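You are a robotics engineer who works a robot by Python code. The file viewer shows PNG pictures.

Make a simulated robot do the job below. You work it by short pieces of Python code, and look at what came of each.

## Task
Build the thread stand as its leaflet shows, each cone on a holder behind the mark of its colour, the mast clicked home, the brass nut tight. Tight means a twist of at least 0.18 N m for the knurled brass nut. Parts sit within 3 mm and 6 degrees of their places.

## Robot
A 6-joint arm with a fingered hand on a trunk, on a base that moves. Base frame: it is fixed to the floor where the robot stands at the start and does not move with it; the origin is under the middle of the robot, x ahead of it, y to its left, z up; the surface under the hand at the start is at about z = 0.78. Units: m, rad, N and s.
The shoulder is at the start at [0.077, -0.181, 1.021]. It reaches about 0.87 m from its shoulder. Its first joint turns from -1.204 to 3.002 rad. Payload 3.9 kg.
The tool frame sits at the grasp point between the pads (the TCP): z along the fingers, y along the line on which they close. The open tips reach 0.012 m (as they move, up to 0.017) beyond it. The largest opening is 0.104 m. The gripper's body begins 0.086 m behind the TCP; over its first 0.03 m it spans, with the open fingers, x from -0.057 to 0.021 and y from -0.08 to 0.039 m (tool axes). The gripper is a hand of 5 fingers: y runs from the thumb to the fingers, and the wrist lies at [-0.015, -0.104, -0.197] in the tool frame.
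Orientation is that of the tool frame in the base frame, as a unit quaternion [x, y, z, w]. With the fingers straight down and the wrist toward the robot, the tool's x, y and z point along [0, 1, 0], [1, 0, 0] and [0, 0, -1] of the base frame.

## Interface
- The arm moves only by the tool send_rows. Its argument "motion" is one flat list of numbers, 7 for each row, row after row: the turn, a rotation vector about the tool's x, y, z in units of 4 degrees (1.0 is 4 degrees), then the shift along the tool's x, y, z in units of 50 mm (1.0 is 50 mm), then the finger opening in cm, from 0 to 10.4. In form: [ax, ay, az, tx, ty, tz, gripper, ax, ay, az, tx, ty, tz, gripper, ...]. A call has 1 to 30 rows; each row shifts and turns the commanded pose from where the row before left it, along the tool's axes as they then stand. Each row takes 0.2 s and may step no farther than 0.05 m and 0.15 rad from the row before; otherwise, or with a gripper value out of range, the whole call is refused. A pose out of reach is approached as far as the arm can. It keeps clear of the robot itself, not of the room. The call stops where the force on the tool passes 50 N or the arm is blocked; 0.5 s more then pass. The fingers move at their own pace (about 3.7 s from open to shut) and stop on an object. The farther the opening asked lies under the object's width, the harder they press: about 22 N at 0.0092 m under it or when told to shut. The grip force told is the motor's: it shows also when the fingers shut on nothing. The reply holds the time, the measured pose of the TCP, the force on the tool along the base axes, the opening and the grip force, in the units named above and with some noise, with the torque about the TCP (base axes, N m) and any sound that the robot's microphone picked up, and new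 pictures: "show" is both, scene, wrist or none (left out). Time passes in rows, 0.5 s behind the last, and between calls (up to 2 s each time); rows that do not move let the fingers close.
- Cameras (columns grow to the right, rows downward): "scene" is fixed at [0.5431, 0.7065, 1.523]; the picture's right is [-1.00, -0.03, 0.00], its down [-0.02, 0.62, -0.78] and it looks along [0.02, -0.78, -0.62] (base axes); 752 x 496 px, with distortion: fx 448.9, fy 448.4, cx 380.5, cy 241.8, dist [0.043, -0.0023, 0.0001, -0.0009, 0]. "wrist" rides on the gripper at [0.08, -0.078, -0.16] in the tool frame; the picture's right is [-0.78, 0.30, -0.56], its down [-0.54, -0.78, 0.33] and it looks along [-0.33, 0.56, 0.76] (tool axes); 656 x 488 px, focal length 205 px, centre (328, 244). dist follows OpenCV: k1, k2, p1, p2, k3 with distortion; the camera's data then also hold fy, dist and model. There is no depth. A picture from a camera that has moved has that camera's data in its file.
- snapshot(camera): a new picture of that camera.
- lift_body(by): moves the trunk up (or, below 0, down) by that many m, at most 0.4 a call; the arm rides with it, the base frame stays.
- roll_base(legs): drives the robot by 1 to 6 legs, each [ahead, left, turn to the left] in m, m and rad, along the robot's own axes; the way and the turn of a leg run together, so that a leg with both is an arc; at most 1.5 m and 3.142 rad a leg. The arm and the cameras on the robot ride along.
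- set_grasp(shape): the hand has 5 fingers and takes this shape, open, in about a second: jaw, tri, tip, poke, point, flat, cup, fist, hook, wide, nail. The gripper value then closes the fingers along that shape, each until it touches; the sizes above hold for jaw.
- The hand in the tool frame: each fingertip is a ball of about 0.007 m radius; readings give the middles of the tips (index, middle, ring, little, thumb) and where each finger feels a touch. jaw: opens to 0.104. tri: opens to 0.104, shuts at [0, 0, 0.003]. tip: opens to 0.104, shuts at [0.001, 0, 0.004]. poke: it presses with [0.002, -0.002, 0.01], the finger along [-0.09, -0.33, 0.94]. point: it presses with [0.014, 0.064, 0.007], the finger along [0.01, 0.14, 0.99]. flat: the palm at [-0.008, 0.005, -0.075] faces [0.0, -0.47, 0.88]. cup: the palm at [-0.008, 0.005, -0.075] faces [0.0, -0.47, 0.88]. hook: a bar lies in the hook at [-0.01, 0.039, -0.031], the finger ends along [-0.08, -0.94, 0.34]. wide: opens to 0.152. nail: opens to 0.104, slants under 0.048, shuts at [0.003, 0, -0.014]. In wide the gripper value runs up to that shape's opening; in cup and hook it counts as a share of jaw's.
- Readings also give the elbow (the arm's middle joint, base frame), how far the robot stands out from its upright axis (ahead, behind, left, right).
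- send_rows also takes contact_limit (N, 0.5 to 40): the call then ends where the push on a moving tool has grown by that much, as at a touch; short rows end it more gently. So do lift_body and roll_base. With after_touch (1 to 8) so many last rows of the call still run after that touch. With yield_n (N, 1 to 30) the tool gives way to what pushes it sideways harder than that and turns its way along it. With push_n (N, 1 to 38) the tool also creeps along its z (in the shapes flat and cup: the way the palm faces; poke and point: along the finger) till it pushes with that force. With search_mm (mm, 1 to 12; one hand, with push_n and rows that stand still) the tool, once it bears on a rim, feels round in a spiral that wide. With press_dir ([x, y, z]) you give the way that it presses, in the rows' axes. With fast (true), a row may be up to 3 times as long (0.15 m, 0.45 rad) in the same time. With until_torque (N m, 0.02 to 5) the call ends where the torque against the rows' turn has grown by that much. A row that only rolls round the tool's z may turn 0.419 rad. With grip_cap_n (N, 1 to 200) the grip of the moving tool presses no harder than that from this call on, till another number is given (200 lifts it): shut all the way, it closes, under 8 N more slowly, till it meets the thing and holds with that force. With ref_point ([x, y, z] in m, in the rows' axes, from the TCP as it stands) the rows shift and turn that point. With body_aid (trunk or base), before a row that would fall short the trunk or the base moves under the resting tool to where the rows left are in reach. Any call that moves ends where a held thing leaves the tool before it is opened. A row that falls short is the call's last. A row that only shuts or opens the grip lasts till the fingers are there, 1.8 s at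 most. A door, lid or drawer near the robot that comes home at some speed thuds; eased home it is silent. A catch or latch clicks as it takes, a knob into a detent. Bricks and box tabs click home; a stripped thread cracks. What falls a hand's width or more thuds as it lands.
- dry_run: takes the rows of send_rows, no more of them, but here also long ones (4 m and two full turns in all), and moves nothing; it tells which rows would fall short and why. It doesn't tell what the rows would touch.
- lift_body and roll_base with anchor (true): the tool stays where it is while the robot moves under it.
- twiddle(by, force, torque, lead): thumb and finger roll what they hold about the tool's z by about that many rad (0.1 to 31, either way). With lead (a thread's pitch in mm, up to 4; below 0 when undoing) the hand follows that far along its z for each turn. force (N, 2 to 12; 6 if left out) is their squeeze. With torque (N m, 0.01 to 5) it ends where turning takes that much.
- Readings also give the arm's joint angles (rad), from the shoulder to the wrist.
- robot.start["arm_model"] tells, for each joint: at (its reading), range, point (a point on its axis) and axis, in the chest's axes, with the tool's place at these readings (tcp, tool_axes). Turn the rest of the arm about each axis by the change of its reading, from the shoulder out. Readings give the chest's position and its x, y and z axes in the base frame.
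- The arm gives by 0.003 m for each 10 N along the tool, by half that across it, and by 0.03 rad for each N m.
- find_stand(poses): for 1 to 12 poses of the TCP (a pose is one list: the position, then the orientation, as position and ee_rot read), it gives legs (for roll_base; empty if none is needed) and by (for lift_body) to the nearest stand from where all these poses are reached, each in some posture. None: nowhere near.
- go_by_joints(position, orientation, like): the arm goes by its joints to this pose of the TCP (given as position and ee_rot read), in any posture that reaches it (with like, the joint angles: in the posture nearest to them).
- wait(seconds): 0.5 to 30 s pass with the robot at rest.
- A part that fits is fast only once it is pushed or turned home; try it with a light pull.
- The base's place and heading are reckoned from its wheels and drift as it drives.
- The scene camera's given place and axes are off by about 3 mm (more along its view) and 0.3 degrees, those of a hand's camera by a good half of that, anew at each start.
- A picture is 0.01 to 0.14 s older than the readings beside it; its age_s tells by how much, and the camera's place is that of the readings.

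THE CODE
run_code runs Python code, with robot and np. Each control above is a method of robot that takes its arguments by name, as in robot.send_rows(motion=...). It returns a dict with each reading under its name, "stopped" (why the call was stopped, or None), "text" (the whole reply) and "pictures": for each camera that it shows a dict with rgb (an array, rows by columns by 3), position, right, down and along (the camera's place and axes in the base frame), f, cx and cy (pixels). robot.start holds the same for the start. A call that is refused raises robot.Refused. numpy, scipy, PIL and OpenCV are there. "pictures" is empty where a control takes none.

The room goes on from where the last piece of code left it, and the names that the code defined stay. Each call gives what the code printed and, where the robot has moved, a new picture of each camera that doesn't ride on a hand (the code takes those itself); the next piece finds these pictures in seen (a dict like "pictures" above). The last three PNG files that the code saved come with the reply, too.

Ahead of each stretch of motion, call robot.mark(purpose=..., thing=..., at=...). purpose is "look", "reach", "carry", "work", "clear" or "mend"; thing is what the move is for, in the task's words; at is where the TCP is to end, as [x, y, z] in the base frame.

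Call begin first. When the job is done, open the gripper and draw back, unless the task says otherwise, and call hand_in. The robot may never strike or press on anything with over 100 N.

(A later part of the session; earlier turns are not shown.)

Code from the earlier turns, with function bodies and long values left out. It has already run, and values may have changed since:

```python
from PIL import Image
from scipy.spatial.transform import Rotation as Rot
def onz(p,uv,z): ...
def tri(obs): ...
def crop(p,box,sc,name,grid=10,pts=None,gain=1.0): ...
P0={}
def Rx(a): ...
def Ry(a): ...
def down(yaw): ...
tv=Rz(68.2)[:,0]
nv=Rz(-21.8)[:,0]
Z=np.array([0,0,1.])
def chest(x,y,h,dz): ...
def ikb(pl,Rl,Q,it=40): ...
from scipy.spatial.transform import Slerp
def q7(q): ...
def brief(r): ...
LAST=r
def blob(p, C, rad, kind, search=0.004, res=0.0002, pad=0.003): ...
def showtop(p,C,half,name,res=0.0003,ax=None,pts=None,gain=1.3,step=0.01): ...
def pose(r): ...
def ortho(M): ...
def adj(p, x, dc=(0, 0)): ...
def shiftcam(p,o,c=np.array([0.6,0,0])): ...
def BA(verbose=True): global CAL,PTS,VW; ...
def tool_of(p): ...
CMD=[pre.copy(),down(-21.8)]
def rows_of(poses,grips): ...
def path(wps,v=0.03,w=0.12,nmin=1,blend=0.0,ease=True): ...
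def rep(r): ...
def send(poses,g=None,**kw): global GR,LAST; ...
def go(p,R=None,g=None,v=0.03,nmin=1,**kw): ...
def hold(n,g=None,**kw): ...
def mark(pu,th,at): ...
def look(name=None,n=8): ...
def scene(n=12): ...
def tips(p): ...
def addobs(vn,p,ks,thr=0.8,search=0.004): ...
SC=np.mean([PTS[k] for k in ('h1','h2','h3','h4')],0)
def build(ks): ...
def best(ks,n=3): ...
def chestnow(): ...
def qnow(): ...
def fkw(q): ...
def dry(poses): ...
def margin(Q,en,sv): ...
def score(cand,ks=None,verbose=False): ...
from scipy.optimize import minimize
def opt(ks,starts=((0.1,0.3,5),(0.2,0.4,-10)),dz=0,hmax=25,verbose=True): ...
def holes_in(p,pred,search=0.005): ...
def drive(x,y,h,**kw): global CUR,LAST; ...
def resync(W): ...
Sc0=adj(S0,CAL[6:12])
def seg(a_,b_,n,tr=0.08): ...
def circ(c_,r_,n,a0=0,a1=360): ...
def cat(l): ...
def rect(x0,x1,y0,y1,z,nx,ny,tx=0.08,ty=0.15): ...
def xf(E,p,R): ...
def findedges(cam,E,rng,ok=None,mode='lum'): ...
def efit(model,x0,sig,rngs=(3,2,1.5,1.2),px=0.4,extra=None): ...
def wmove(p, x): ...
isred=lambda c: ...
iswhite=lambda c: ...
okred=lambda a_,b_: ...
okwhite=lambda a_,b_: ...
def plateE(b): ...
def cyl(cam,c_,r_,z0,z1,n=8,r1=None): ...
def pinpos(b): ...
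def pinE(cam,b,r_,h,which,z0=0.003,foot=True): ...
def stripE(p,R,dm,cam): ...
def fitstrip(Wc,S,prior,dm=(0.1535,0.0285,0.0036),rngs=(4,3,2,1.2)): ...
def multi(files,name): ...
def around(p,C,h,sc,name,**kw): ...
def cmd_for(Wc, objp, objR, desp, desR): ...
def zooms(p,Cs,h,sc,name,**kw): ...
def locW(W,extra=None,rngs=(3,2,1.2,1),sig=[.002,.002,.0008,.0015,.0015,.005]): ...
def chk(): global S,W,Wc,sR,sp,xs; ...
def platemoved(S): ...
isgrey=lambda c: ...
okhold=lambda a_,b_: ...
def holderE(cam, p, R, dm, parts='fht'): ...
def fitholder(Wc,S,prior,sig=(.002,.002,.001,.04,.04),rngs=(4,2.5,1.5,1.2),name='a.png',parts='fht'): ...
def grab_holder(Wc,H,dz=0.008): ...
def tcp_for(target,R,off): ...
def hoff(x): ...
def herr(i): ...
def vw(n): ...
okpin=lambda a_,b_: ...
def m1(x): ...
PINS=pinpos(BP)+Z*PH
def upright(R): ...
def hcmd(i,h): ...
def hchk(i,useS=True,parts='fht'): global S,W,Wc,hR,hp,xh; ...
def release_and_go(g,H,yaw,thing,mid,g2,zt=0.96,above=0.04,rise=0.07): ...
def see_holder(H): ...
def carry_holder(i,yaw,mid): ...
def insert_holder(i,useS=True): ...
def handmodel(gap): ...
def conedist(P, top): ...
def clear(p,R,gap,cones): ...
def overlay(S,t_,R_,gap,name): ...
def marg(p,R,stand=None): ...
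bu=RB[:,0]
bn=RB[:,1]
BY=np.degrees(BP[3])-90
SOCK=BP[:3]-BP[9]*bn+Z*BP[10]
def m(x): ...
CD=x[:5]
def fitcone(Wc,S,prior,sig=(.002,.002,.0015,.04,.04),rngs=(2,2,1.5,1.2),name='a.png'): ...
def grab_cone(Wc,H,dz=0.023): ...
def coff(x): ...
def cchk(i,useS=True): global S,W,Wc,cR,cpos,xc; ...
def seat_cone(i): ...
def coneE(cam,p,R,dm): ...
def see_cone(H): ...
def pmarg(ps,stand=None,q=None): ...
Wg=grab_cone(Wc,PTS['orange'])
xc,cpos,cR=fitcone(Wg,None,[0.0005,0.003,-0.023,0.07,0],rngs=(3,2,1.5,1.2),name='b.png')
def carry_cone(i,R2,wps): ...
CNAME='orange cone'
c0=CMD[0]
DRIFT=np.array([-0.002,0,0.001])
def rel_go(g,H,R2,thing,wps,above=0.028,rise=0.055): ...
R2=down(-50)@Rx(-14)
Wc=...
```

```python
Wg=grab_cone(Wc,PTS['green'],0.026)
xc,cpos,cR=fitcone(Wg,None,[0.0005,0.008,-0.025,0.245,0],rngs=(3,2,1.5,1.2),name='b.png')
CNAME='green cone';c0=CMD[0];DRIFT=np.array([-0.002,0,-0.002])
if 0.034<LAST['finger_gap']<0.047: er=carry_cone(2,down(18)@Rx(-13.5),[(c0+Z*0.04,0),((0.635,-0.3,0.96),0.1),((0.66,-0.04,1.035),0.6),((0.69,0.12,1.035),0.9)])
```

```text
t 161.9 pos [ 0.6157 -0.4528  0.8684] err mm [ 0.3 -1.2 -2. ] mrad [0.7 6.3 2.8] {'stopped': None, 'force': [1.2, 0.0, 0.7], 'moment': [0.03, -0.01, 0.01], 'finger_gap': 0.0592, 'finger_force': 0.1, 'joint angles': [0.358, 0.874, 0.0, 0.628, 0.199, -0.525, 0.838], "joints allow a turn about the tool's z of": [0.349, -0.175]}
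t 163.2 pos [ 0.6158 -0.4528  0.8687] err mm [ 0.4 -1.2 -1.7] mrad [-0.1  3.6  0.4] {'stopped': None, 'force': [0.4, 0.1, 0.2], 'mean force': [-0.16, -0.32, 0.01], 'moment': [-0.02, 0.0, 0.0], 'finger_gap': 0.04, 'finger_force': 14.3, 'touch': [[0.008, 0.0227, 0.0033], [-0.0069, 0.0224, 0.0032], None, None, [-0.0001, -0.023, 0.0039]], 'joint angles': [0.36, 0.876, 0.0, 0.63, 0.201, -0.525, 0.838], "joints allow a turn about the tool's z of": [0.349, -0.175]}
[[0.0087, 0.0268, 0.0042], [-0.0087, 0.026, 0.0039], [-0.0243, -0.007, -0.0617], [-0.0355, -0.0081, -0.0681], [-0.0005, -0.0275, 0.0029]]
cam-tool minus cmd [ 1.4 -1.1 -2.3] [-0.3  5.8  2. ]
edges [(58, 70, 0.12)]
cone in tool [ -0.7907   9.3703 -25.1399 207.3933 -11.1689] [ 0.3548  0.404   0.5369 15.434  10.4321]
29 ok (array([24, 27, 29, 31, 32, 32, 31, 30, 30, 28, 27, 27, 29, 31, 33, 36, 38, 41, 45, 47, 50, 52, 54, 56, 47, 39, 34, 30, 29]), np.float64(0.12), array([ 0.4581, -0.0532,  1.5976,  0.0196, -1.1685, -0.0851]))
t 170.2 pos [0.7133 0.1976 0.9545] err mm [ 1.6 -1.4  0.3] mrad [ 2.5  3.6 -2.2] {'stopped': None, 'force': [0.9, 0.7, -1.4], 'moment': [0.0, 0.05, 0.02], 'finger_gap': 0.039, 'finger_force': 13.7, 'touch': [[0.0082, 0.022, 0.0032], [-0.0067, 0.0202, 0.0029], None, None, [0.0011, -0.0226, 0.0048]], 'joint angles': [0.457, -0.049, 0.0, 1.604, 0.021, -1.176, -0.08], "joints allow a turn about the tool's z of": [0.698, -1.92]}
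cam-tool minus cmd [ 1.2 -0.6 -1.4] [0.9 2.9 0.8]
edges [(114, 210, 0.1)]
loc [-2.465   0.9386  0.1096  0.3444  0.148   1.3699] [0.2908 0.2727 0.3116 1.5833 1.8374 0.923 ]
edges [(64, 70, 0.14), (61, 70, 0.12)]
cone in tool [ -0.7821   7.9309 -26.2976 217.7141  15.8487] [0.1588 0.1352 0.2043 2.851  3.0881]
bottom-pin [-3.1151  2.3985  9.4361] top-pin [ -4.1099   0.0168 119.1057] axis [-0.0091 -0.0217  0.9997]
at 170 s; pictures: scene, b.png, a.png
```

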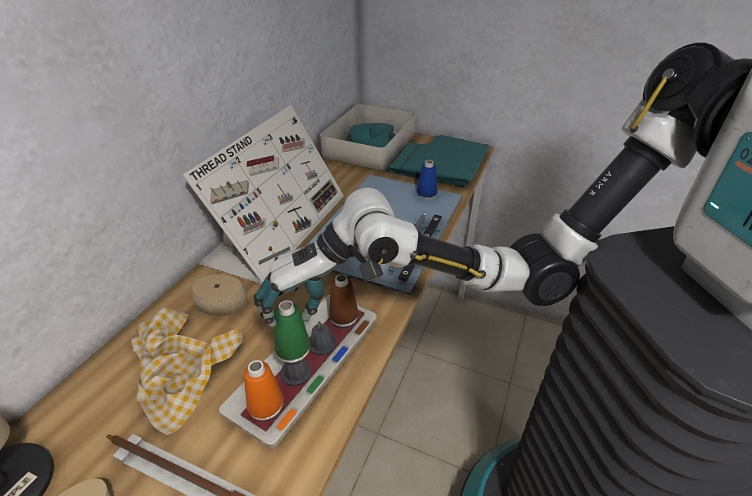

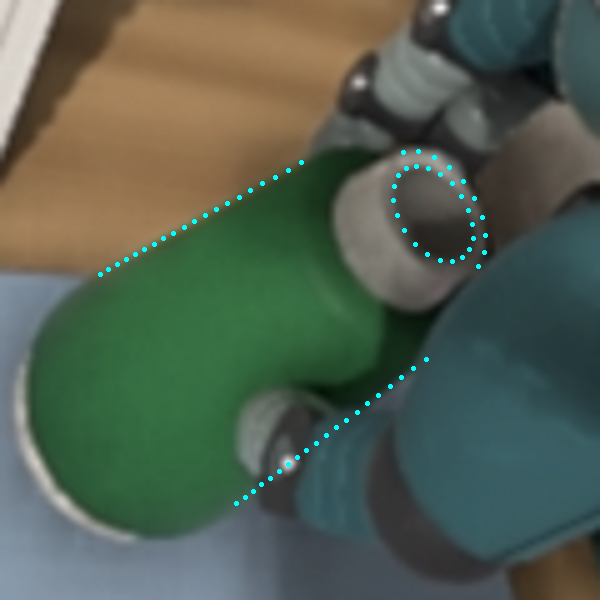

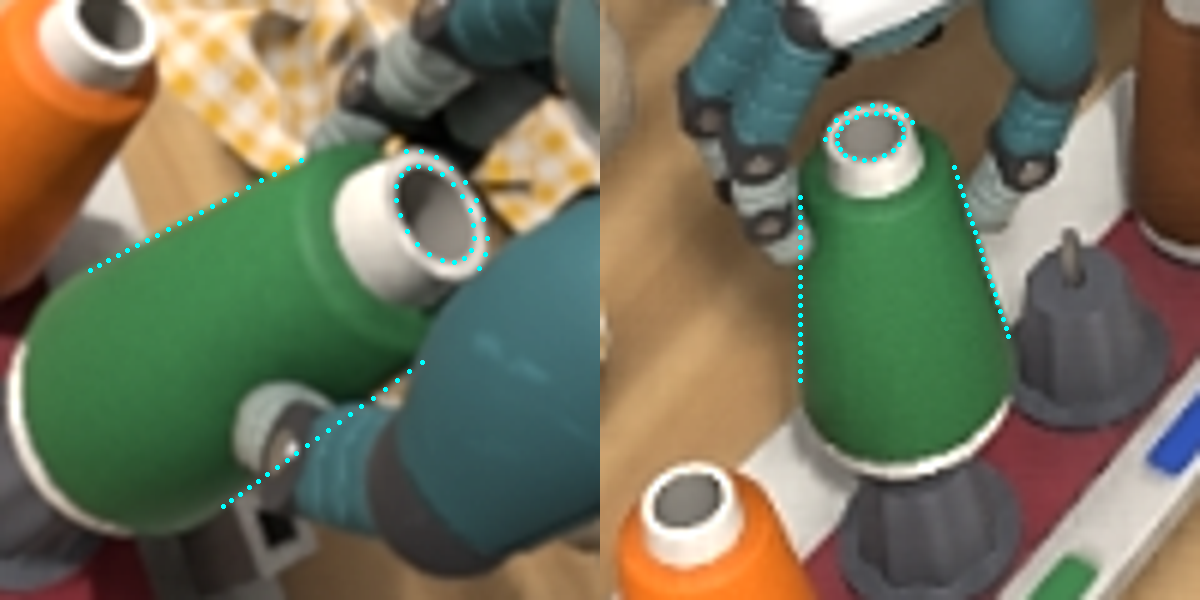

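```python
r=seat_cone(2);er=cchk(2)
H=PTS['blue']+[-0.004,0,0.003];c0=CMD[0]
for y_,tx in((-120,-14),(-125,-10),(-130,-8)):
    R2=down(y_)@Rx(tx);sl=Slerp([0,1],Rot.from_matrix([CMD[1],R2]))
    for wps in ([((0.70,0.15,0.965),0.08),((0.64,-0.03,0.965),0.5),((0.55,-0.25,0.93),0.8)],[((0.70,0.15,0.965),0.08),((0.64,-0.03,0.965),0.55),((0.53,-0.3,0.93),0.9)]):
        ps=path([(c0+Z*0.055,CMD[1])]+[(np.array(m_),sl(f_).as_matrix()) for m_,f_ in wps]+[(H+Z*0.04,R2),(H+Z*0.028,R2)],v=0.034,blend=0.02)
        print(y_,tx,pmarg(ps+[(H-Z*0.028,R2)]),dry(ps[::2]+ps[-1:]+[(H-Z*0.028,R2)])[:60])
```

```text
t 171.6 pos [0.7157 0.1973 0.8989] err mm [ 0.1 -1.1  0. ] mrad [ 6.8  4.7 -2.6] {'stopped': None, 'force': [-0.2, -0.8, -1.7], 'moment': [0.02, 0.0, 0.0], 'finger_gap': 0.039, 'finger_force': 14.1, 'touch': [[0.0084, 0.0224, 0.0036], [-0.0073, 0.0208, 0.003], None, None, [0.0027, -0.0228, 0.0051]], 'joint angles': [0.422, -0.047, 0.0, 1.475, 0.016, -1.026, -0.091], "joints allow a turn about the tool's z of": [2.094, -1.745]}
t 173.4 pos [0.7155 0.1966 0.8864] err mm [0. 0. 0.] mrad [0. 0. 0.] {'stopped': "stopped in row 6: the force on the tool changed by as much as was asked; the commanded pose now lies on the row's line, as far along as the tool got", 'force': [0.0, 0.7, 1.2], 'moment': [0.0, 0.0, 0.0], 'finger_gap': 0.039, 'finger_force': 14.3, 'touch': [[0.0079, 0.0226, 0.0032], [-0.0067, 0.0213, 0.0029], None, None, [0.0017, -0.0228, 0.0048]], 'joint angles': [0.419, -0.045, 0.0, 1.442, 0.017, -0.988, -0.093], "joints allow a turn about the tool's z of": [2.094, -1.571], 'stopped in row 6': "the force on the tool changed by as much as was asked; the commanded pose now lies on the row's line, as far along as the tool got"}
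cam-tool minus cmd [ 1.5  0.5 -0.4] [ 0.2 -0.9  1.1]
edges [(52, 210, 0.08)]
loc [ 0.2836 -0.7748 -0.6248 -0.3023  0.0299  4.4484] [0.2093 0.2323 0.2977 1.8143 1.9112 1.1724]
edges [(60, 70, 0.3), (56, 70, 0.22)]
cone in tool [  0.7168   6.4608 -28.6954 227.9372  26.3652] [0.2032 0.1858 0.2863 3.7364 3.7829]
bottom-pin [ -0.8146  -0.4352 -56.1807] top-pin [ 0.6977 -1.7671 53.5008] axis [ 0.0138 -0.0121  0.9998]
-120 -14 (array([31, 32, 33, 34, 36, 37, 37, 38, 39, 41, 44, 48, 53, 53, 47, 42, 37, 32, 28, 25, 22, 20, 19, 18, 18, 19, 20, 22, 21, 20, 18, 18, 19, 23]), np.float64(0.24), array([ 0.1042,  0.9161,  0.879 ,  0.1138, -1.5125,  1.9346])) ok
-120 -14 (array([31, 32, 33, 34, 36, 36, 36, 35, 36, 37, 39, 42, 45, 50, 48, 41, 36, 31, 26, 22, 19, 16, 15, 14, 14, 15, 16, 17, 19, 22, 21, 19, 18, 19, 23]), np.float64(0.24), array([ 0.1042,  0.9161,  0.879 ,  0.1138, -1.5125,  1.9346])) ok
-125 -10 (array([31, 32, 33, 34, 36, 37, 37, 38, 39, 41, 44, 47, 52, 52, 47, 41, 36, 31, 26, 23, 20, 17, 16, 15, 15, 15, 16, 18, 20, 20, 19, 17, 17, 18, 20]), np.float64(0.25), array([ 0.1847,  0.9222,  0.7974,  0.1672, -1.5242,  1.9314])) ok
-125 -10 (array([31, 32, 33, 34, 36, 36, 36, 36, 36, 37, 39, 42, 45, 49, 48, 41, 35, 30, 25, 20, 17, 14, 11, 10, 10, 10, 11, 13, 15, 17, 20, 20, 18, 17, 18,
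       20]), np.float64(0.25), array([ 0.1847,  0.9222,  0.7974,  0.1672, -1.5242,  1.9314])) ok
-130 -8 (array([31, 32, 33, 34, 36, 37, 37, 38, 39, 41, 43, 47, 51, 51, 45, 39, 34, 28, 24, 20, 16, 14, 12, 12, 11, 12, 13, 15, 17, 19, 19, 18, 17, 17, 16]), np.float64(0.28), array([ 0.297 ,  0.9084,  0.6754,  0.1495, -1.5257,  1.9319])) ok
-130 -8 (array([31, 32, 33, 34, 36, 36, 36, 36, 36, 37, 39, 41, 45, 49, 46, 40, 33, 28, 22, 18, 14, 10,  8,  7,  7,  7,  8, 10, 12, 14, 17, 20, 18, 17, 17,
       16]), np.float64(0.28), array([ 0.297 ,  0.9084,  0.6754,  0.1495, -1.5257,  1.9319])) ok
at 173 s; pictures: scene, a.png
```

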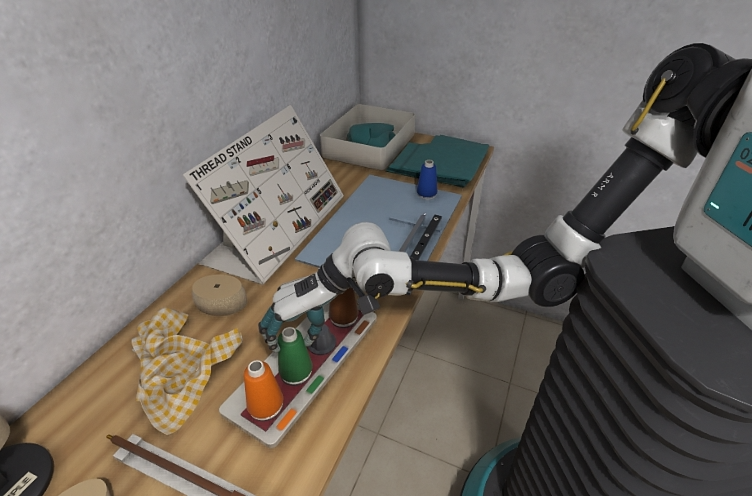

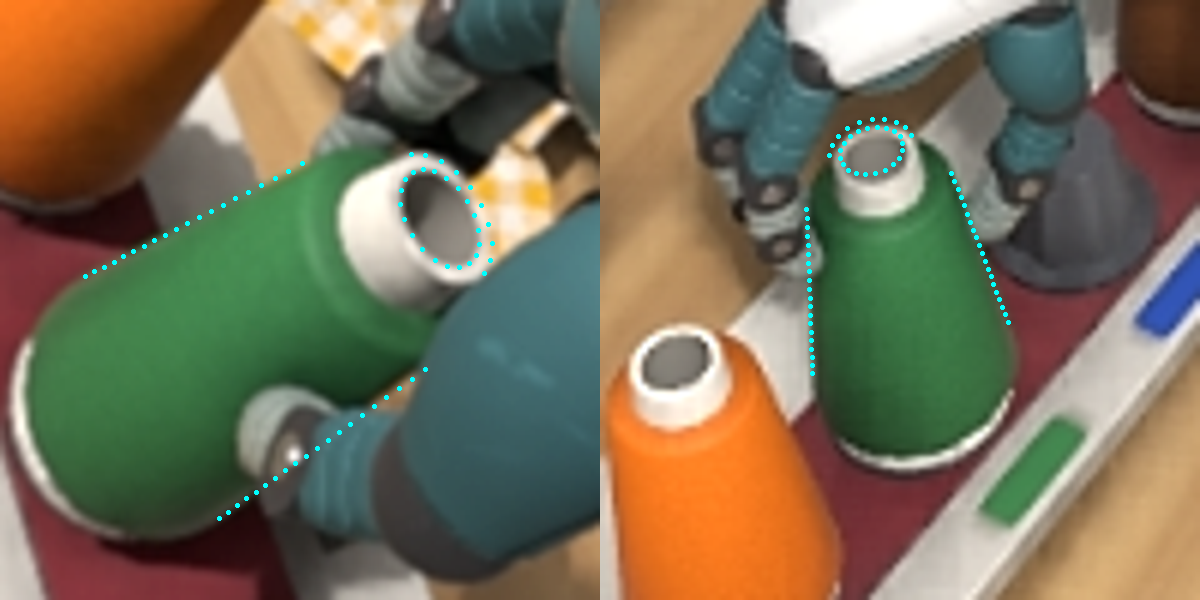

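```python
R2=down(-120)@Rx(-14)
if rel_go(5.6,H,R2,('green cone','blue cone'),[((0.70,0.15,0.972),0.08),((0.645,-0.03,0.972),0.5),((0.56,-0.25,0.935),0.8)],above=0.026):
    Wc=see_cone(PTS['blue'])
def standing(S,i):
    def m(x): return [(S,coneE(S,PINS[i]+x[:3],Rot.from_rotvec([x[3],x[4],0]).as_matrix(),CD),None,'rgb')]
    x,sd=efit(m,[0,0,0.0512,0,0],[.002,.002,.0005,.005,.005],(2,1.5,1.2));print('cone',i,x*1000,sd*1000);return m(x)[0][1][0]
S=scene();platemoved(S);crop(S,(210,260,390,455),5,'c.png',grid=0,pts=np.concatenate([standing(S,i) for i in(0,2,3)]))
```

```text
(array([31, 32, 33, 34, 36, 37, 38, 38, 40, 42, 44, 48, 53, 53, 48, 43, 38, 34, 30, 26, 23, 22, 20, 19, 18, 18, 19, 21, 22, 20, 18, 17, 17, 19, 23]), np.float64(0.23), array([ 0.1011,  0.9186,  0.8841,  0.1173, -1.5157,  1.9352])) ok
t 174.8 pos [0.7153 0.1968 0.8861] err mm [-0.2  0.2 -0.3] mrad [0. 0. 0.] {'stopped': None, 'force': [1.1, 0.4, -0.8], 'mean force': [-0.03, 0.4, 0.01], 'moment': [0.04, -0.01, -0.01], 'finger_gap': 0.0564, 'finger_force': 0.1, 'joint angles': [0.417, -0.045, 0.0, 1.442, 0.017, -0.986, -0.093], "joints allow a turn about the tool's z of": [2.094, -1.571]}
t 182.8 pos [ 0.4321 -0.46    0.9265] err mm [ 4.5 -1.7  2.5] mrad [-4.3  1.   7.9] {'stopped': None, 'force': [0.7, 0.3, 0.0], 'moment': [-0.01, -0.01, 0.01], 'finger_gap': 0.0564, 'finger_force': 0.0, 'joint angles': [-0.084, 1.094, 0.0, 1.154, 0.339, -1.665, 2.012], "joints allow a turn about the tool's z of": [0.524, -0.175]}
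cam-tool minus cmd [ 3.5 -1.2  0.4] [-2.6  1.2  9.8]
0.95943046 [ 5.2 -3.2  0. ]
edges [(62, 70, 0.1)]
loc [ 5.7777 -2.75    0.6517] [0.4853 0.2209 0.5853]
edges [(151, 210, 0.11)]
plate moved [ 0.3134  0.5155 -0.0974] [0.1062 0.131  0.999 ]
edges [(60, 70, 0.1)]
cone 0 [ 0.7162 -0.5813 51.2696 -0.6891 -0.1666] [0.2061 0.6128 0.4803 4.8557 3.2516]
edges [(64, 70, 0.12)]
cone 2 [-0.6953 -0.4489 51.356  -2.7184 -2.2756] [0.2201 0.4782 0.4849 4.6841 3.0895]
edges [(67, 70, 0.09)]
cone 3 [ 0.4896  0.6171 51.2684 -0.8635 -2.1164] [0.2362 0.4082 0.4857 4.3802 3.027 ]
at 183 s; pictures: scene, b.png, c.png
```

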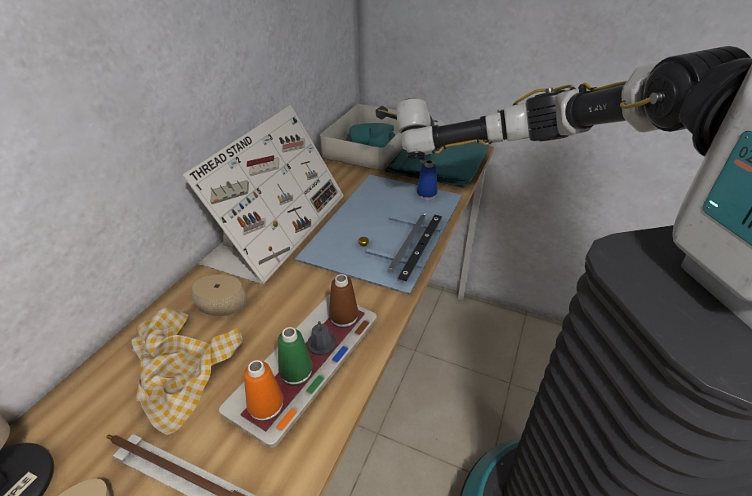

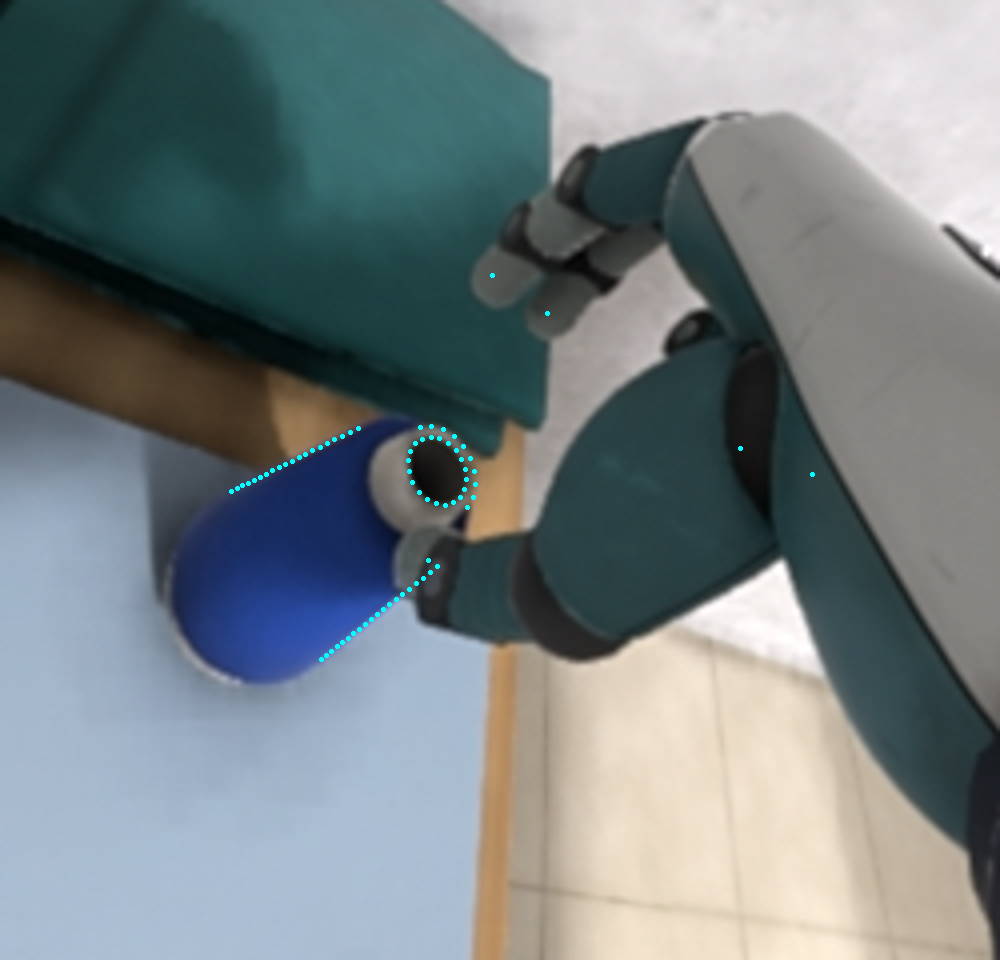

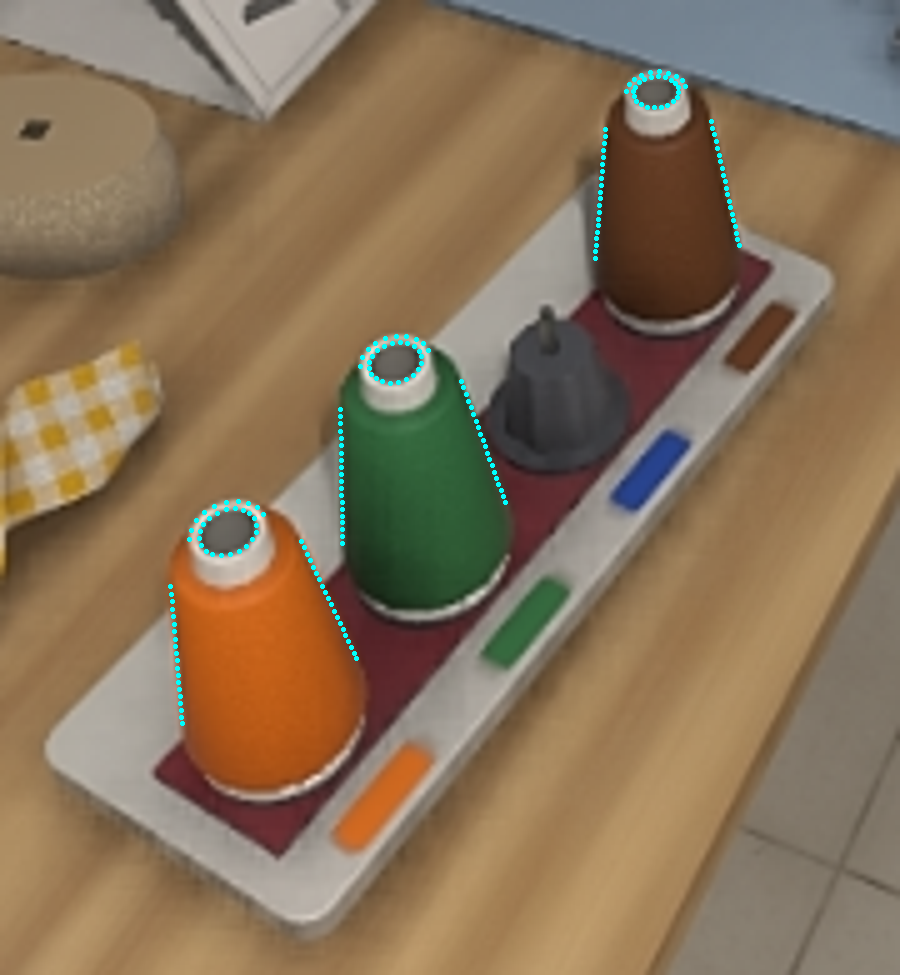

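```python
Wg=grab_cone(Wc,PTS['blue'],0.026)
xc,cpos,cR=fitcone(Wg,None,[0.0,0.008,-0.026,0.235,0],rngs=(3,2,1.5,1.2),name='b.png')
CNAME='blue cone';c0=CMD[0];DRIFT=np.array([-0.001,0,-0.001])
print(clear(np.r_[PINS[1][:2],0.886],down(0)@Rx(-13),0.056,[PINS[i]+Z*0.0512 for i in(0,2)]))
if 0.034<LAST['finger_gap']<0.047: er=carry_cone(1,down(0)@Rx(-13),[(c0+Z*0.045,0),((0.49,-0.36,0.94),0.1),((0.575,-0.235,0.96),0.25),((0.66,-0.03,1.035),0.7),((0.677,0.115,1.035),1)])
```

```text
t 184.4 pos [ 0.4263 -0.4544  0.8709] err mm [ 3.4 -1.   3.1] mrad [-4.1  1.   8.4] {'stopped': None, 'force': [0.0, 0.2, 0.3], 'moment': [0.01, 0.0, 0.01], 'finger_gap': 0.0564, 'finger_force': 0.2, 'joint angles': [0.012, 0.944, 0.0, 0.998, 0.168, -1.566, 1.984], "joints allow a turn about the tool's z of": [0.349, -0.698]}
t 185.8 pos [ 0.4257 -0.4565  0.8701] err mm [ 2.8 -3.1  2.3] mrad [-4.3  1.   7.9] {'stopped': None, 'force': [-0.3, 0.8, 0.0], 'mean force': [0.07, -0.05, 0.14], 'moment': [0.03, 0.03, 0.01], 'finger_gap': 0.0394, 'finger_force': 9.4, 'touch': [[0.0079, 0.0233, 0.0032], [-0.0055, 0.0211, 0.0026], None, None, [0.003, -0.0237, 0.0047]], 'joint angles': [0.012, 0.944, 0.0, 0.997, 0.166, -1.564, 1.984], "joints allow a turn about the tool's z of": [0.349, -0.698]}
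[[0.0088, 0.0291, 0.0042], [-0.0089, 0.0241, 0.0028], [-0.0247, -0.007, -0.0615], [-0.0367, -0.0075, -0.0665], [0.0004, -0.0273, 0.0026]]
cam-tool minus cmd [ 2.1 -2.   1.7] [-4.2  3.  11.6]
edges [(65, 70, 0.18)]
cone in tool [  3.718    9.2158 -26.5977 233.8401  -7.5419] [ 0.3167  0.3759  0.5339 11.0462  7.6097]
[0.027326229332886906, 0.031021438519240017]
32 ok (array([24, 22, 21, 21, 22, 22, 19, 16, 15, 14, 14, 15, 17, 20, 22, 26, 29, 33, 36, 39, 42, 45, 47, 50, 51, 53, 49, 46, 39, 34, 31, 30]), np.float64(0.11), array([ 0.318 , -0.0095,  1.7553, -0.1948, -1.2109,  0.2121]))
t 193.2 pos [0.6746 0.128  0.9518] err mm [-1.1  1.4 -0.1] mrad [-3.3 -2.7  3.9] {'stopped': None, 'force': [-0.5, -0.5, -1.1], 'moment': [0.0, 0.0, -0.01], 'finger_gap': 0.0385, 'finger_force': 14.0, 'touch': [[0.008, 0.0243, 0.0032], [-0.0062, 0.021, 0.0022], None, None, [0.0026, -0.0236, 0.0047]], 'joint angles': [0.312, -0.01, 0.0, 1.77, -0.195, -1.215, 0.204], "joints allow a turn about the tool's z of": [2.094, -2.094]}
cam-tool minus cmd [-0.3  2.6 -1.7] [-3.7 -1.6  7.6]
edges [(137, 210, 0.1)]
loc [-1.5058  0.2808  0.3826 -0.7232 -0.1682  3.154 ] [0.265  0.2902 0.2603 1.5766 1.7101 0.7079]
edges [(69, 70, 0.24), (62, 70, 0.19)]
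cone in tool [  3.3865   8.3482 -26.1098 229.0341  -6.2795] [0.1801 0.1615 0.2444 3.5865 3.4854]
bottom-pin [-0.854   2.3152  6.9798] top-pin [ -0.8188   3.483  116.6736] axis [0.0003 0.0106 0.9999]
at 193 s; pictures: scene, b.png, a.png
```

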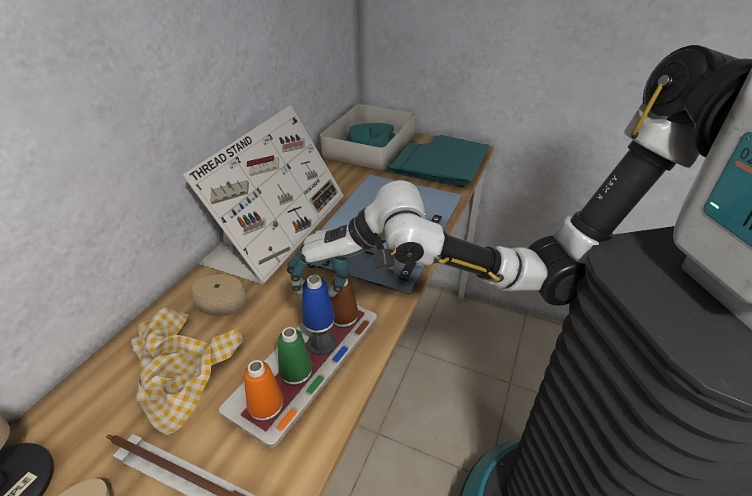

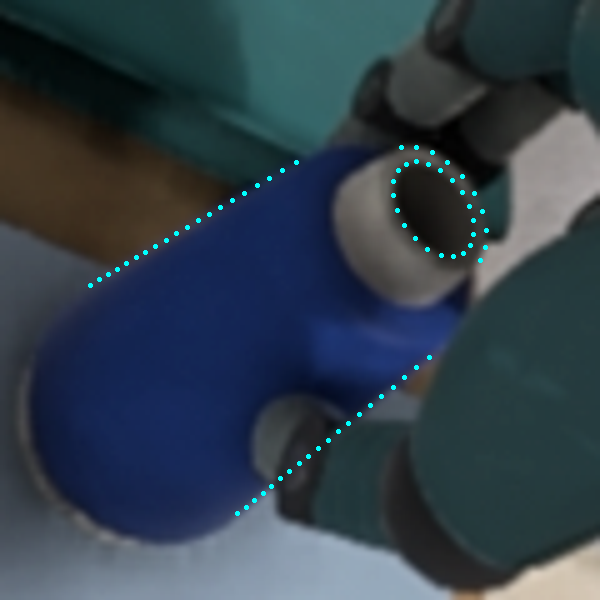

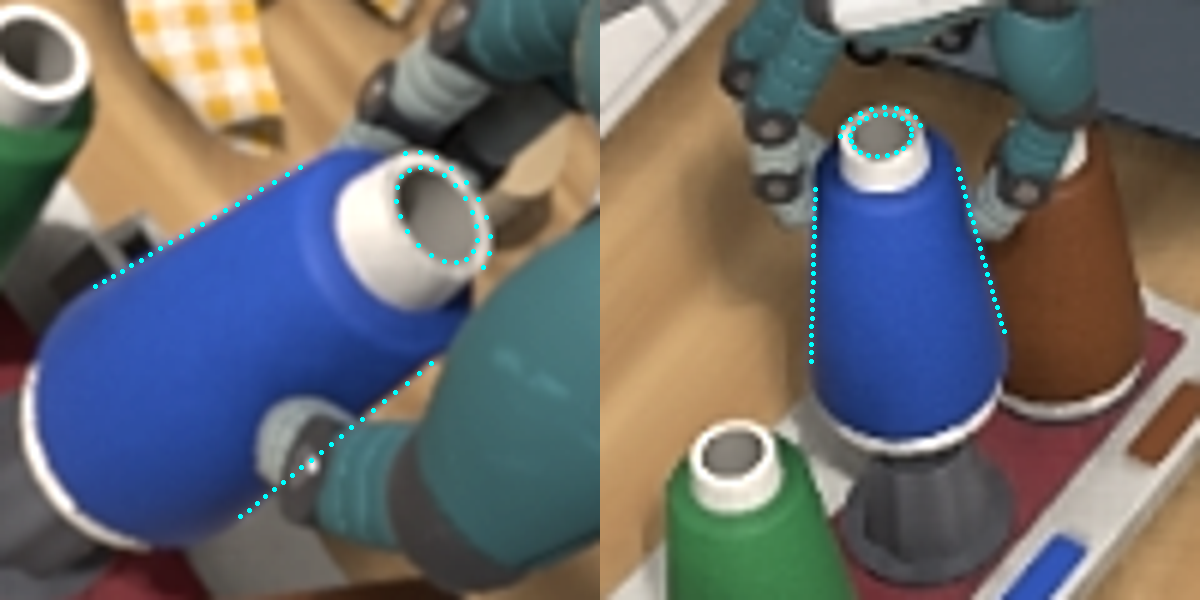

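```python
r=seat_cone(1);er=cchk(1)
s,sd=BA();W2c,W3c,W4c=VW['W2'],VW['W3'],VW['W4']
MC=SC-0.055*nv;MC[2]=0.8
zooms(W3c,[MC+0.128*tv,MC-0.112*tv,PTS['e2']-0.04*tv],20,11,'/tmp/a.bmp',gain=1.5)
zooms(W4c,[MC+0.128*tv,MC-0.112*tv,PTS['e2']-0.04*tv],20,11,'/tmp/b.bmp',gain=1.5)
zooms(S,[MC+0.128*tv,MC-0.112*tv,P0['nut']],10,22,'/tmp/c.bmp',gain=1.5)
def vstack(fs,name):
    ims=[Image.open(f) for f in fs];I=Image.new('RGB',(max(i.width for i in ims),sum(i.height for i in ims)));y_=0
    for i in ims: I.paste(i,(0,y_));y_+=i.height
    I.save(name)
vstack(['/tmp/a.bmp','/tmp/b.bmp','/tmp/c.bmp'],'b.png')
```

```text
t 194.7 pos [0.6762 0.1248 0.8985] err mm [-0.3  1.4 -0.4] mrad [-5.5 -2.3  4.9] {'stopped': None, 'force': [0.2, 0.0, -0.7], 'moment': [-0.02, -0.04, 0.0], 'finger_gap': 0.0385, 'finger_force': 14.0, 'touch': [[0.0085, 0.024, 0.0049], [-0.0064, 0.021, 0.0027], None, None, [0.0018, -0.0234, 0.005]], 'joint angles': [0.258, 0.009, 0.0, 1.662, -0.187, -1.054, 0.244], "joints allow a turn about the tool's z of": [2.618, -3.142]}
t 196.6 pos [0.6756 0.1248 0.8854] err mm [0. 0. 0.] mrad [0. 0. 0.] {'stopped': "stopped in row 6: the force on the tool changed by as much as was asked; the commanded pose now lies on the row's line, as far along as the tool got", 'force': [-0.4, 0.1, 0.0], 'moment': [-0.02, 0.01, -0.01], 'finger_gap': 0.0385, 'finger_force': 14.1, 'touch': [[0.0083, 0.0239, 0.0033], [-0.0053, 0.0215, 0.0029], None, None, [0.0026, -0.0226, 0.005]], 'joint angles': [0.246, 0.007, 0.0, 1.632, -0.192, -1.016, 0.253], "joints allow a turn about the tool's z of": [2.618, -2.793], 'stopped in row 6': "the force on the tool changed by as much as was asked; the commanded pose now lies on the row's line, as far along as the tool got"}
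cam-tool minus cmd [ 1.2  0.1 -0. ] [3.8 0.  1.1]
edges [(158, 210, 0.1)]
loc [-2.4402  0.6638 -0.004   0.7545  0.1181  5.9085] [0.1459 0.1573 0.1725 1.3251 1.5302 0.6847]
edges [(63, 70, 0.09), (59, 70, 0.1)]
cone in tool [  3.522    8.5797 -26.2455 221.9998   1.8773] [0.186  0.1658 0.2573 3.8306 3.6007]
bottom-pin [  0.5175   0.5227 -58.002 ] top-pin [-0.1358 -0.5982 51.6903] axis [-0.006  -0.0102  0.9999]
cost 13.733117022460004 250
wrist [ 0.9987  0.2406  0.5819  1.475   3.5148 -2.4113] [-0.2427  0.1333] sd [1.3676 1.3099 1.3569 2.0902 1.9785 1.7602]
scene [-1.4595  1.1122 -3.8014 -2.1122  2.0464 -1.2306]
stands []
at 197 s; pictures: scene, a.png, b.png
```

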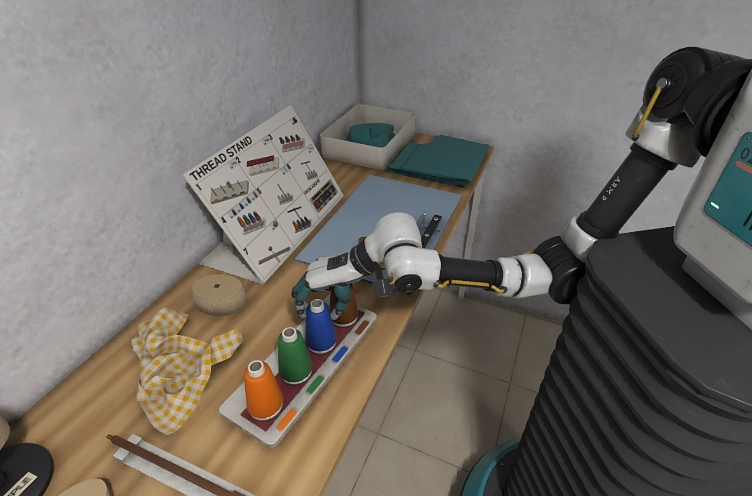

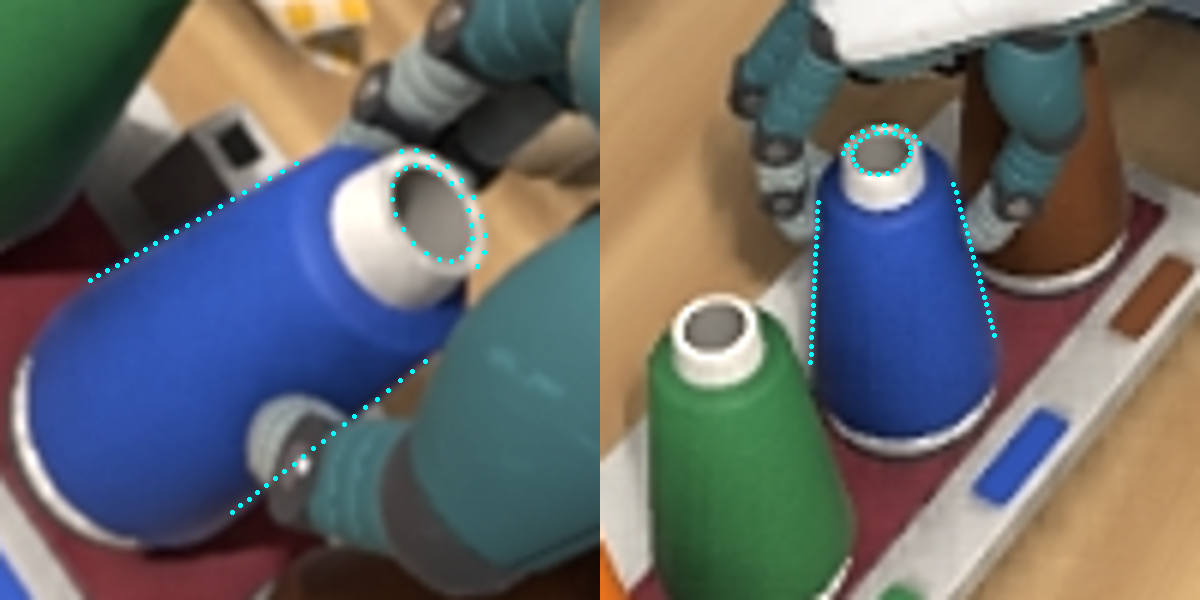

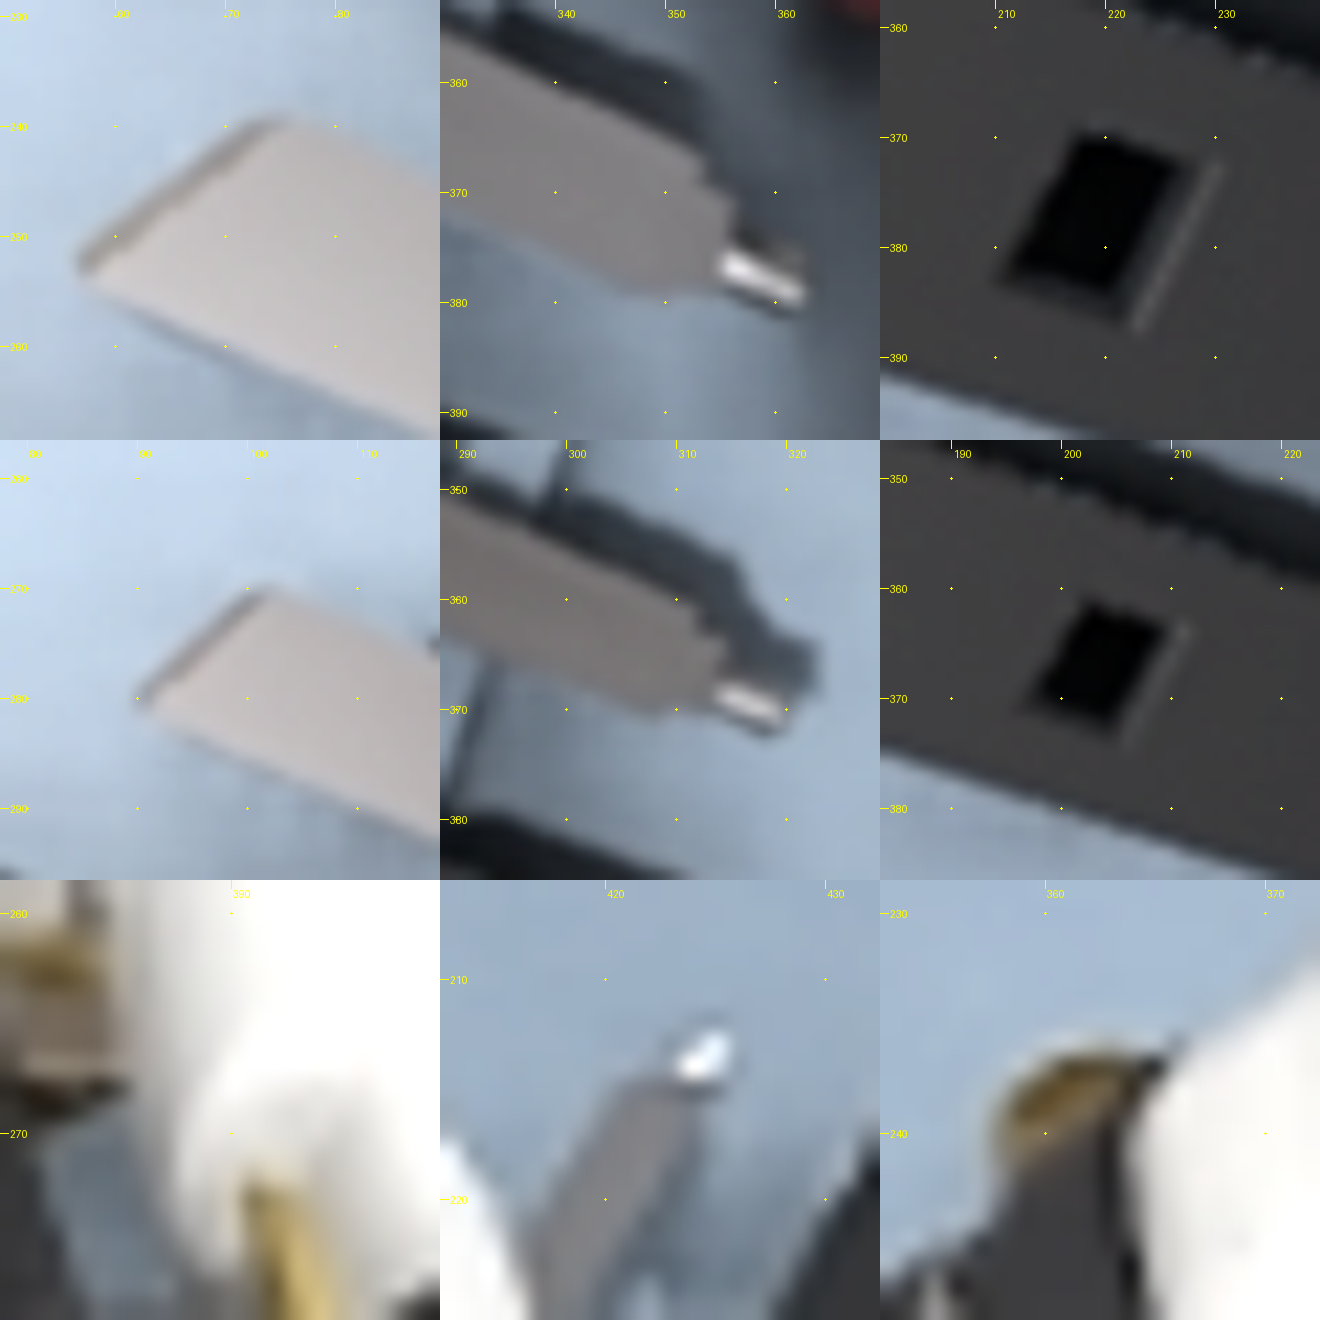

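```python
CAL=np.r_[np.array([0.919,0.3216,0.4853,1.3867,3.3475,-2.1973,-1.5186,1.0427,-3.529,-2.0902,2.2919,-1.1182])/1000,-0.2222,0.1212]
RT=down(-21.8)
for nm,obs in dict(footfar=[(W3c,(74.5,238.7)),(W4c,(101.7,269.6))],footnear=[(W3c,(56.3,253)),(W4c,(89.7,280.5))],shfar=[(W3c,(353.8,366.7)),(W4c,(312.3,360.6))],shnear=[(W3c,(347,379.3)),(W4c,(308,370.6))],spig=[(W3c,(356.8,370.8)),(W4c,(315,363.8))],stud=[(W3c,(362.7,378.8)),(W4c,(320,370)),(Sc0,(425,212.7))]).items():
    X,rs=tri(obs);print(nm,((X-SC)@RT*1000).round(1),((onz(W3c,obs[0][1],0.8055)-SC)@RT*1000).round(1))
def m(x):
    E=xf(rect(x[0],x[1],x[2]-x[3],x[2]+x[3],x[4],40,6,.03,.2),SC,RT);E2=xf(seg((x[0],x[2]+x[3],x[4]),(x[1],x[2]+x[3],x[4]),40),SC,RT)
    return [(w_,E,None,'rgb') for w_ in(W2c,W3c,W4c)]+[(VW['W0'],E2,None,'rgb')]
x,sd=efit(m,[-0.111,0.129,-0.0555,0.006,-0.007],[.003]*5,(2,1.5,1));print('mast',x*1000,sd*1000,SC);MX=x
BARC=np.mean([PTS['e%d'%i] for i in(1,2,3,4)],0)
def m(x):
    E=xf(cat([rect(-x[0],x[0],-x[1],x[1],0,40,6,.03,.2),rect(-x[2],x[2],-x[2],x[2],0,5,5,.2,.2)]),BARC+RT@x[3:6],RT)
    return [(w_,E,None) for w_ in(W2c,W3c,W4c)]
x,sd=efit(m,[0.14,0.011,0.005,0,0,0.001],[.002]*6,(2,1.5,1));print('bar',x*1000,sd*1000,BARC)
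```

```text
footfar [128.7 -49.3  -6. ] [128.4 -49.4  -6.8]
footnear [129.1 -60.5  -5. ] [128.2 -60.6  -6.8]
shfar [-110.4  -48.7   -7.4] [-110.9  -48.7   -6.8]
shnear [-117.3  -60.1    7.1] [-105.8  -61.4   -6.8]
spig [-116.7  -50.7   -5.8] [-115.8  -51.    -6.8]
stud [-129.4  -55.1   -2.3] [-125.5  -55.5   -6.8]
edges [(83, 92, 0.1), (80, 92, 0.11), (87, 92, 0.1), (40, 40, 0.1)]
mast [-111.1918  129.3181  -54.7825    6.1429   -5.9015] [0.4838 0.2204 0.0624 0.0312 0.5573] [ 0.5432 -0.2335  0.7987]
edges [(108, 112, 0.11), (95, 112, 0.15), (108, 112, 0.13)]
bar [139.723   11.0669   4.1154  -0.0894   0.3017   0.9827] [0.3701 0.0393 0.0547 0.1433 0.0479 0.6394] [ 0.4598 -0.1943  0.802 ]
at 197 s; pictures: none, as the robot has not moved
```

```python
MG=SC+RT@np.array([-0.031,-0.0548,0]);MG[2]=0.7986+0.0037
Rp=RT.copy();Ri=down(BY+90)@Ry(-90+5)
def mastpath(f1=0.35,f2=0.8,start=None,Ri=Ri,end=None,v=0.03,w=0.11):
    sv=list(CMD);CMD[:]=start or [MG,Rp];sl=Slerp([0,1],Rot.from_matrix([CMD[1],Ri]))
    E=np.r_[SOCK[:2],1.0] if end is None else end
    ps=path([(CMD[0]+Z*0.05,CMD[1]),((0.57,-0.16,0.95),sl(f1).as_matrix()),(E-0.2*bu+0.02*bn+Z*0.02,sl(f2).as_matrix()),(E-0.03*bu+0.012*bn+Z*0.025,Ri),(E+Z*0.02,Ri),(E,Ri)],v=v,w=w,blend=0.025);CMD[:]=sv
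    return ps
def pm_batch(ps,stand):
    cp_,ca=chest(*stand);P=np.array([p for p,R in ps]);Rs=np.array([R for p,R in ps]);q=np.array([0.3,0.7,1.1,0.7,-0.8,0.]);out=[];Q=[]
    for p,R in zip(P,Rs):
        Qq,en,sv,_=ikb(((p-cp_)@ca)[None],(ca.T@R)[None],q[None],8 if Q else 20);q=Qq[0];Q.append(q);out.append(margin(Qq,en,sv)[0])
    return np.array(out),np.array(Q)
full=lambda f1,f2:[(MG,Rp)]+mastpath(f1,f2,v=0.06,w=0.22)+[(np.r_[SOCK[:2],0.95],Ri)]
def f(x): return -pm_batch(full(np.clip(x[3],0,1),np.clip(x[4],0.7,1)),(x[0],x[1],x[2]*100,0))[0].min()
for x0 in ([0.1,0.41,-0.056,0.35,0.85],[0.02,0.32,0.01,0.35,0.85],[0.15,0.5,-0.15,0.35,0.85]):
    x0=np.array(x0);s=minimize(f,x0,method='Nelder-Mead',options=dict(maxfev=150,initial_simplex=np.r_[[x0],x0+np.diag([.03,.03,.04,.15,.1])]));print(s.x,-s.fun)
    m_,Q=pm_batch(full(np.clip(s.x[3],0,1),np.clip(s.x[4],0.7,1)),(s.x[0],s.x[1],s.x[2]*100,0));print((m_*100).astype(int));print(Q[[0,5,10,-2,-1]].round(2))
```

```text
[ 0.1587  0.426  -0.0505 -0.1712  0.8598] 0.2668055754663006
[27 27 26 27 28 30 31 33 34 36 36 33 29 26 29 34 36 37 38 27 26]
[[-0.05  0.94  1.18  1.03 -0.64 -0.05]
 [ 0.02  1.04  1.63  0.8  -1.    0.4 ]
 [-0.1   0.8   1.86  0.14 -0.63 -0.06]
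 [ 0.13  0.05  1.82  0.5  -0.49 -1.94]
 [ 0.11  0.06  1.71  0.67 -0.38 -2.1 ]]
[ 0.1859  0.4512 -0.0947  0.205  -0.665 ] 0.27638406324491877
[27 29 29 30 31 33 35 38 40 42 42 41 39 37 37 27 27]
[[ 0.11  0.89  1.06  1.08 -0.72 -0.28]
 [-0.08  1.    1.7   0.61 -0.76  0.16]
 [ 0.01  0.57  1.9   0.31 -0.51 -0.83]
 [ 0.12  0.06  1.86  0.63 -0.54 -2.03]
 [ 0.09  0.07  1.75  0.8  -0.44 -2.21]]
[ 0.143   0.4947 -0.153   0.4474  0.9298] -0.4208448504589357
[-42 -35  18  31  36  36  35  33  30  27  24  22  24  27  30  32  34  32  25]
[[ 0.97  0.64  0.11  0.95 -0.74 -0.95]
 [ 0.34  0.72  1.27  0.77 -0.73 -0.57]
 [ 0.24  0.6   1.58  1.02 -0.46 -1.6 ]
 [ 0.34  0.04  1.6   0.83 -0.58 -2.24]
 [ 0.33  0.06  1.47  1.03 -0.5  -2.45]]
at 197 s; pictures: none, as the robot has not moved
```

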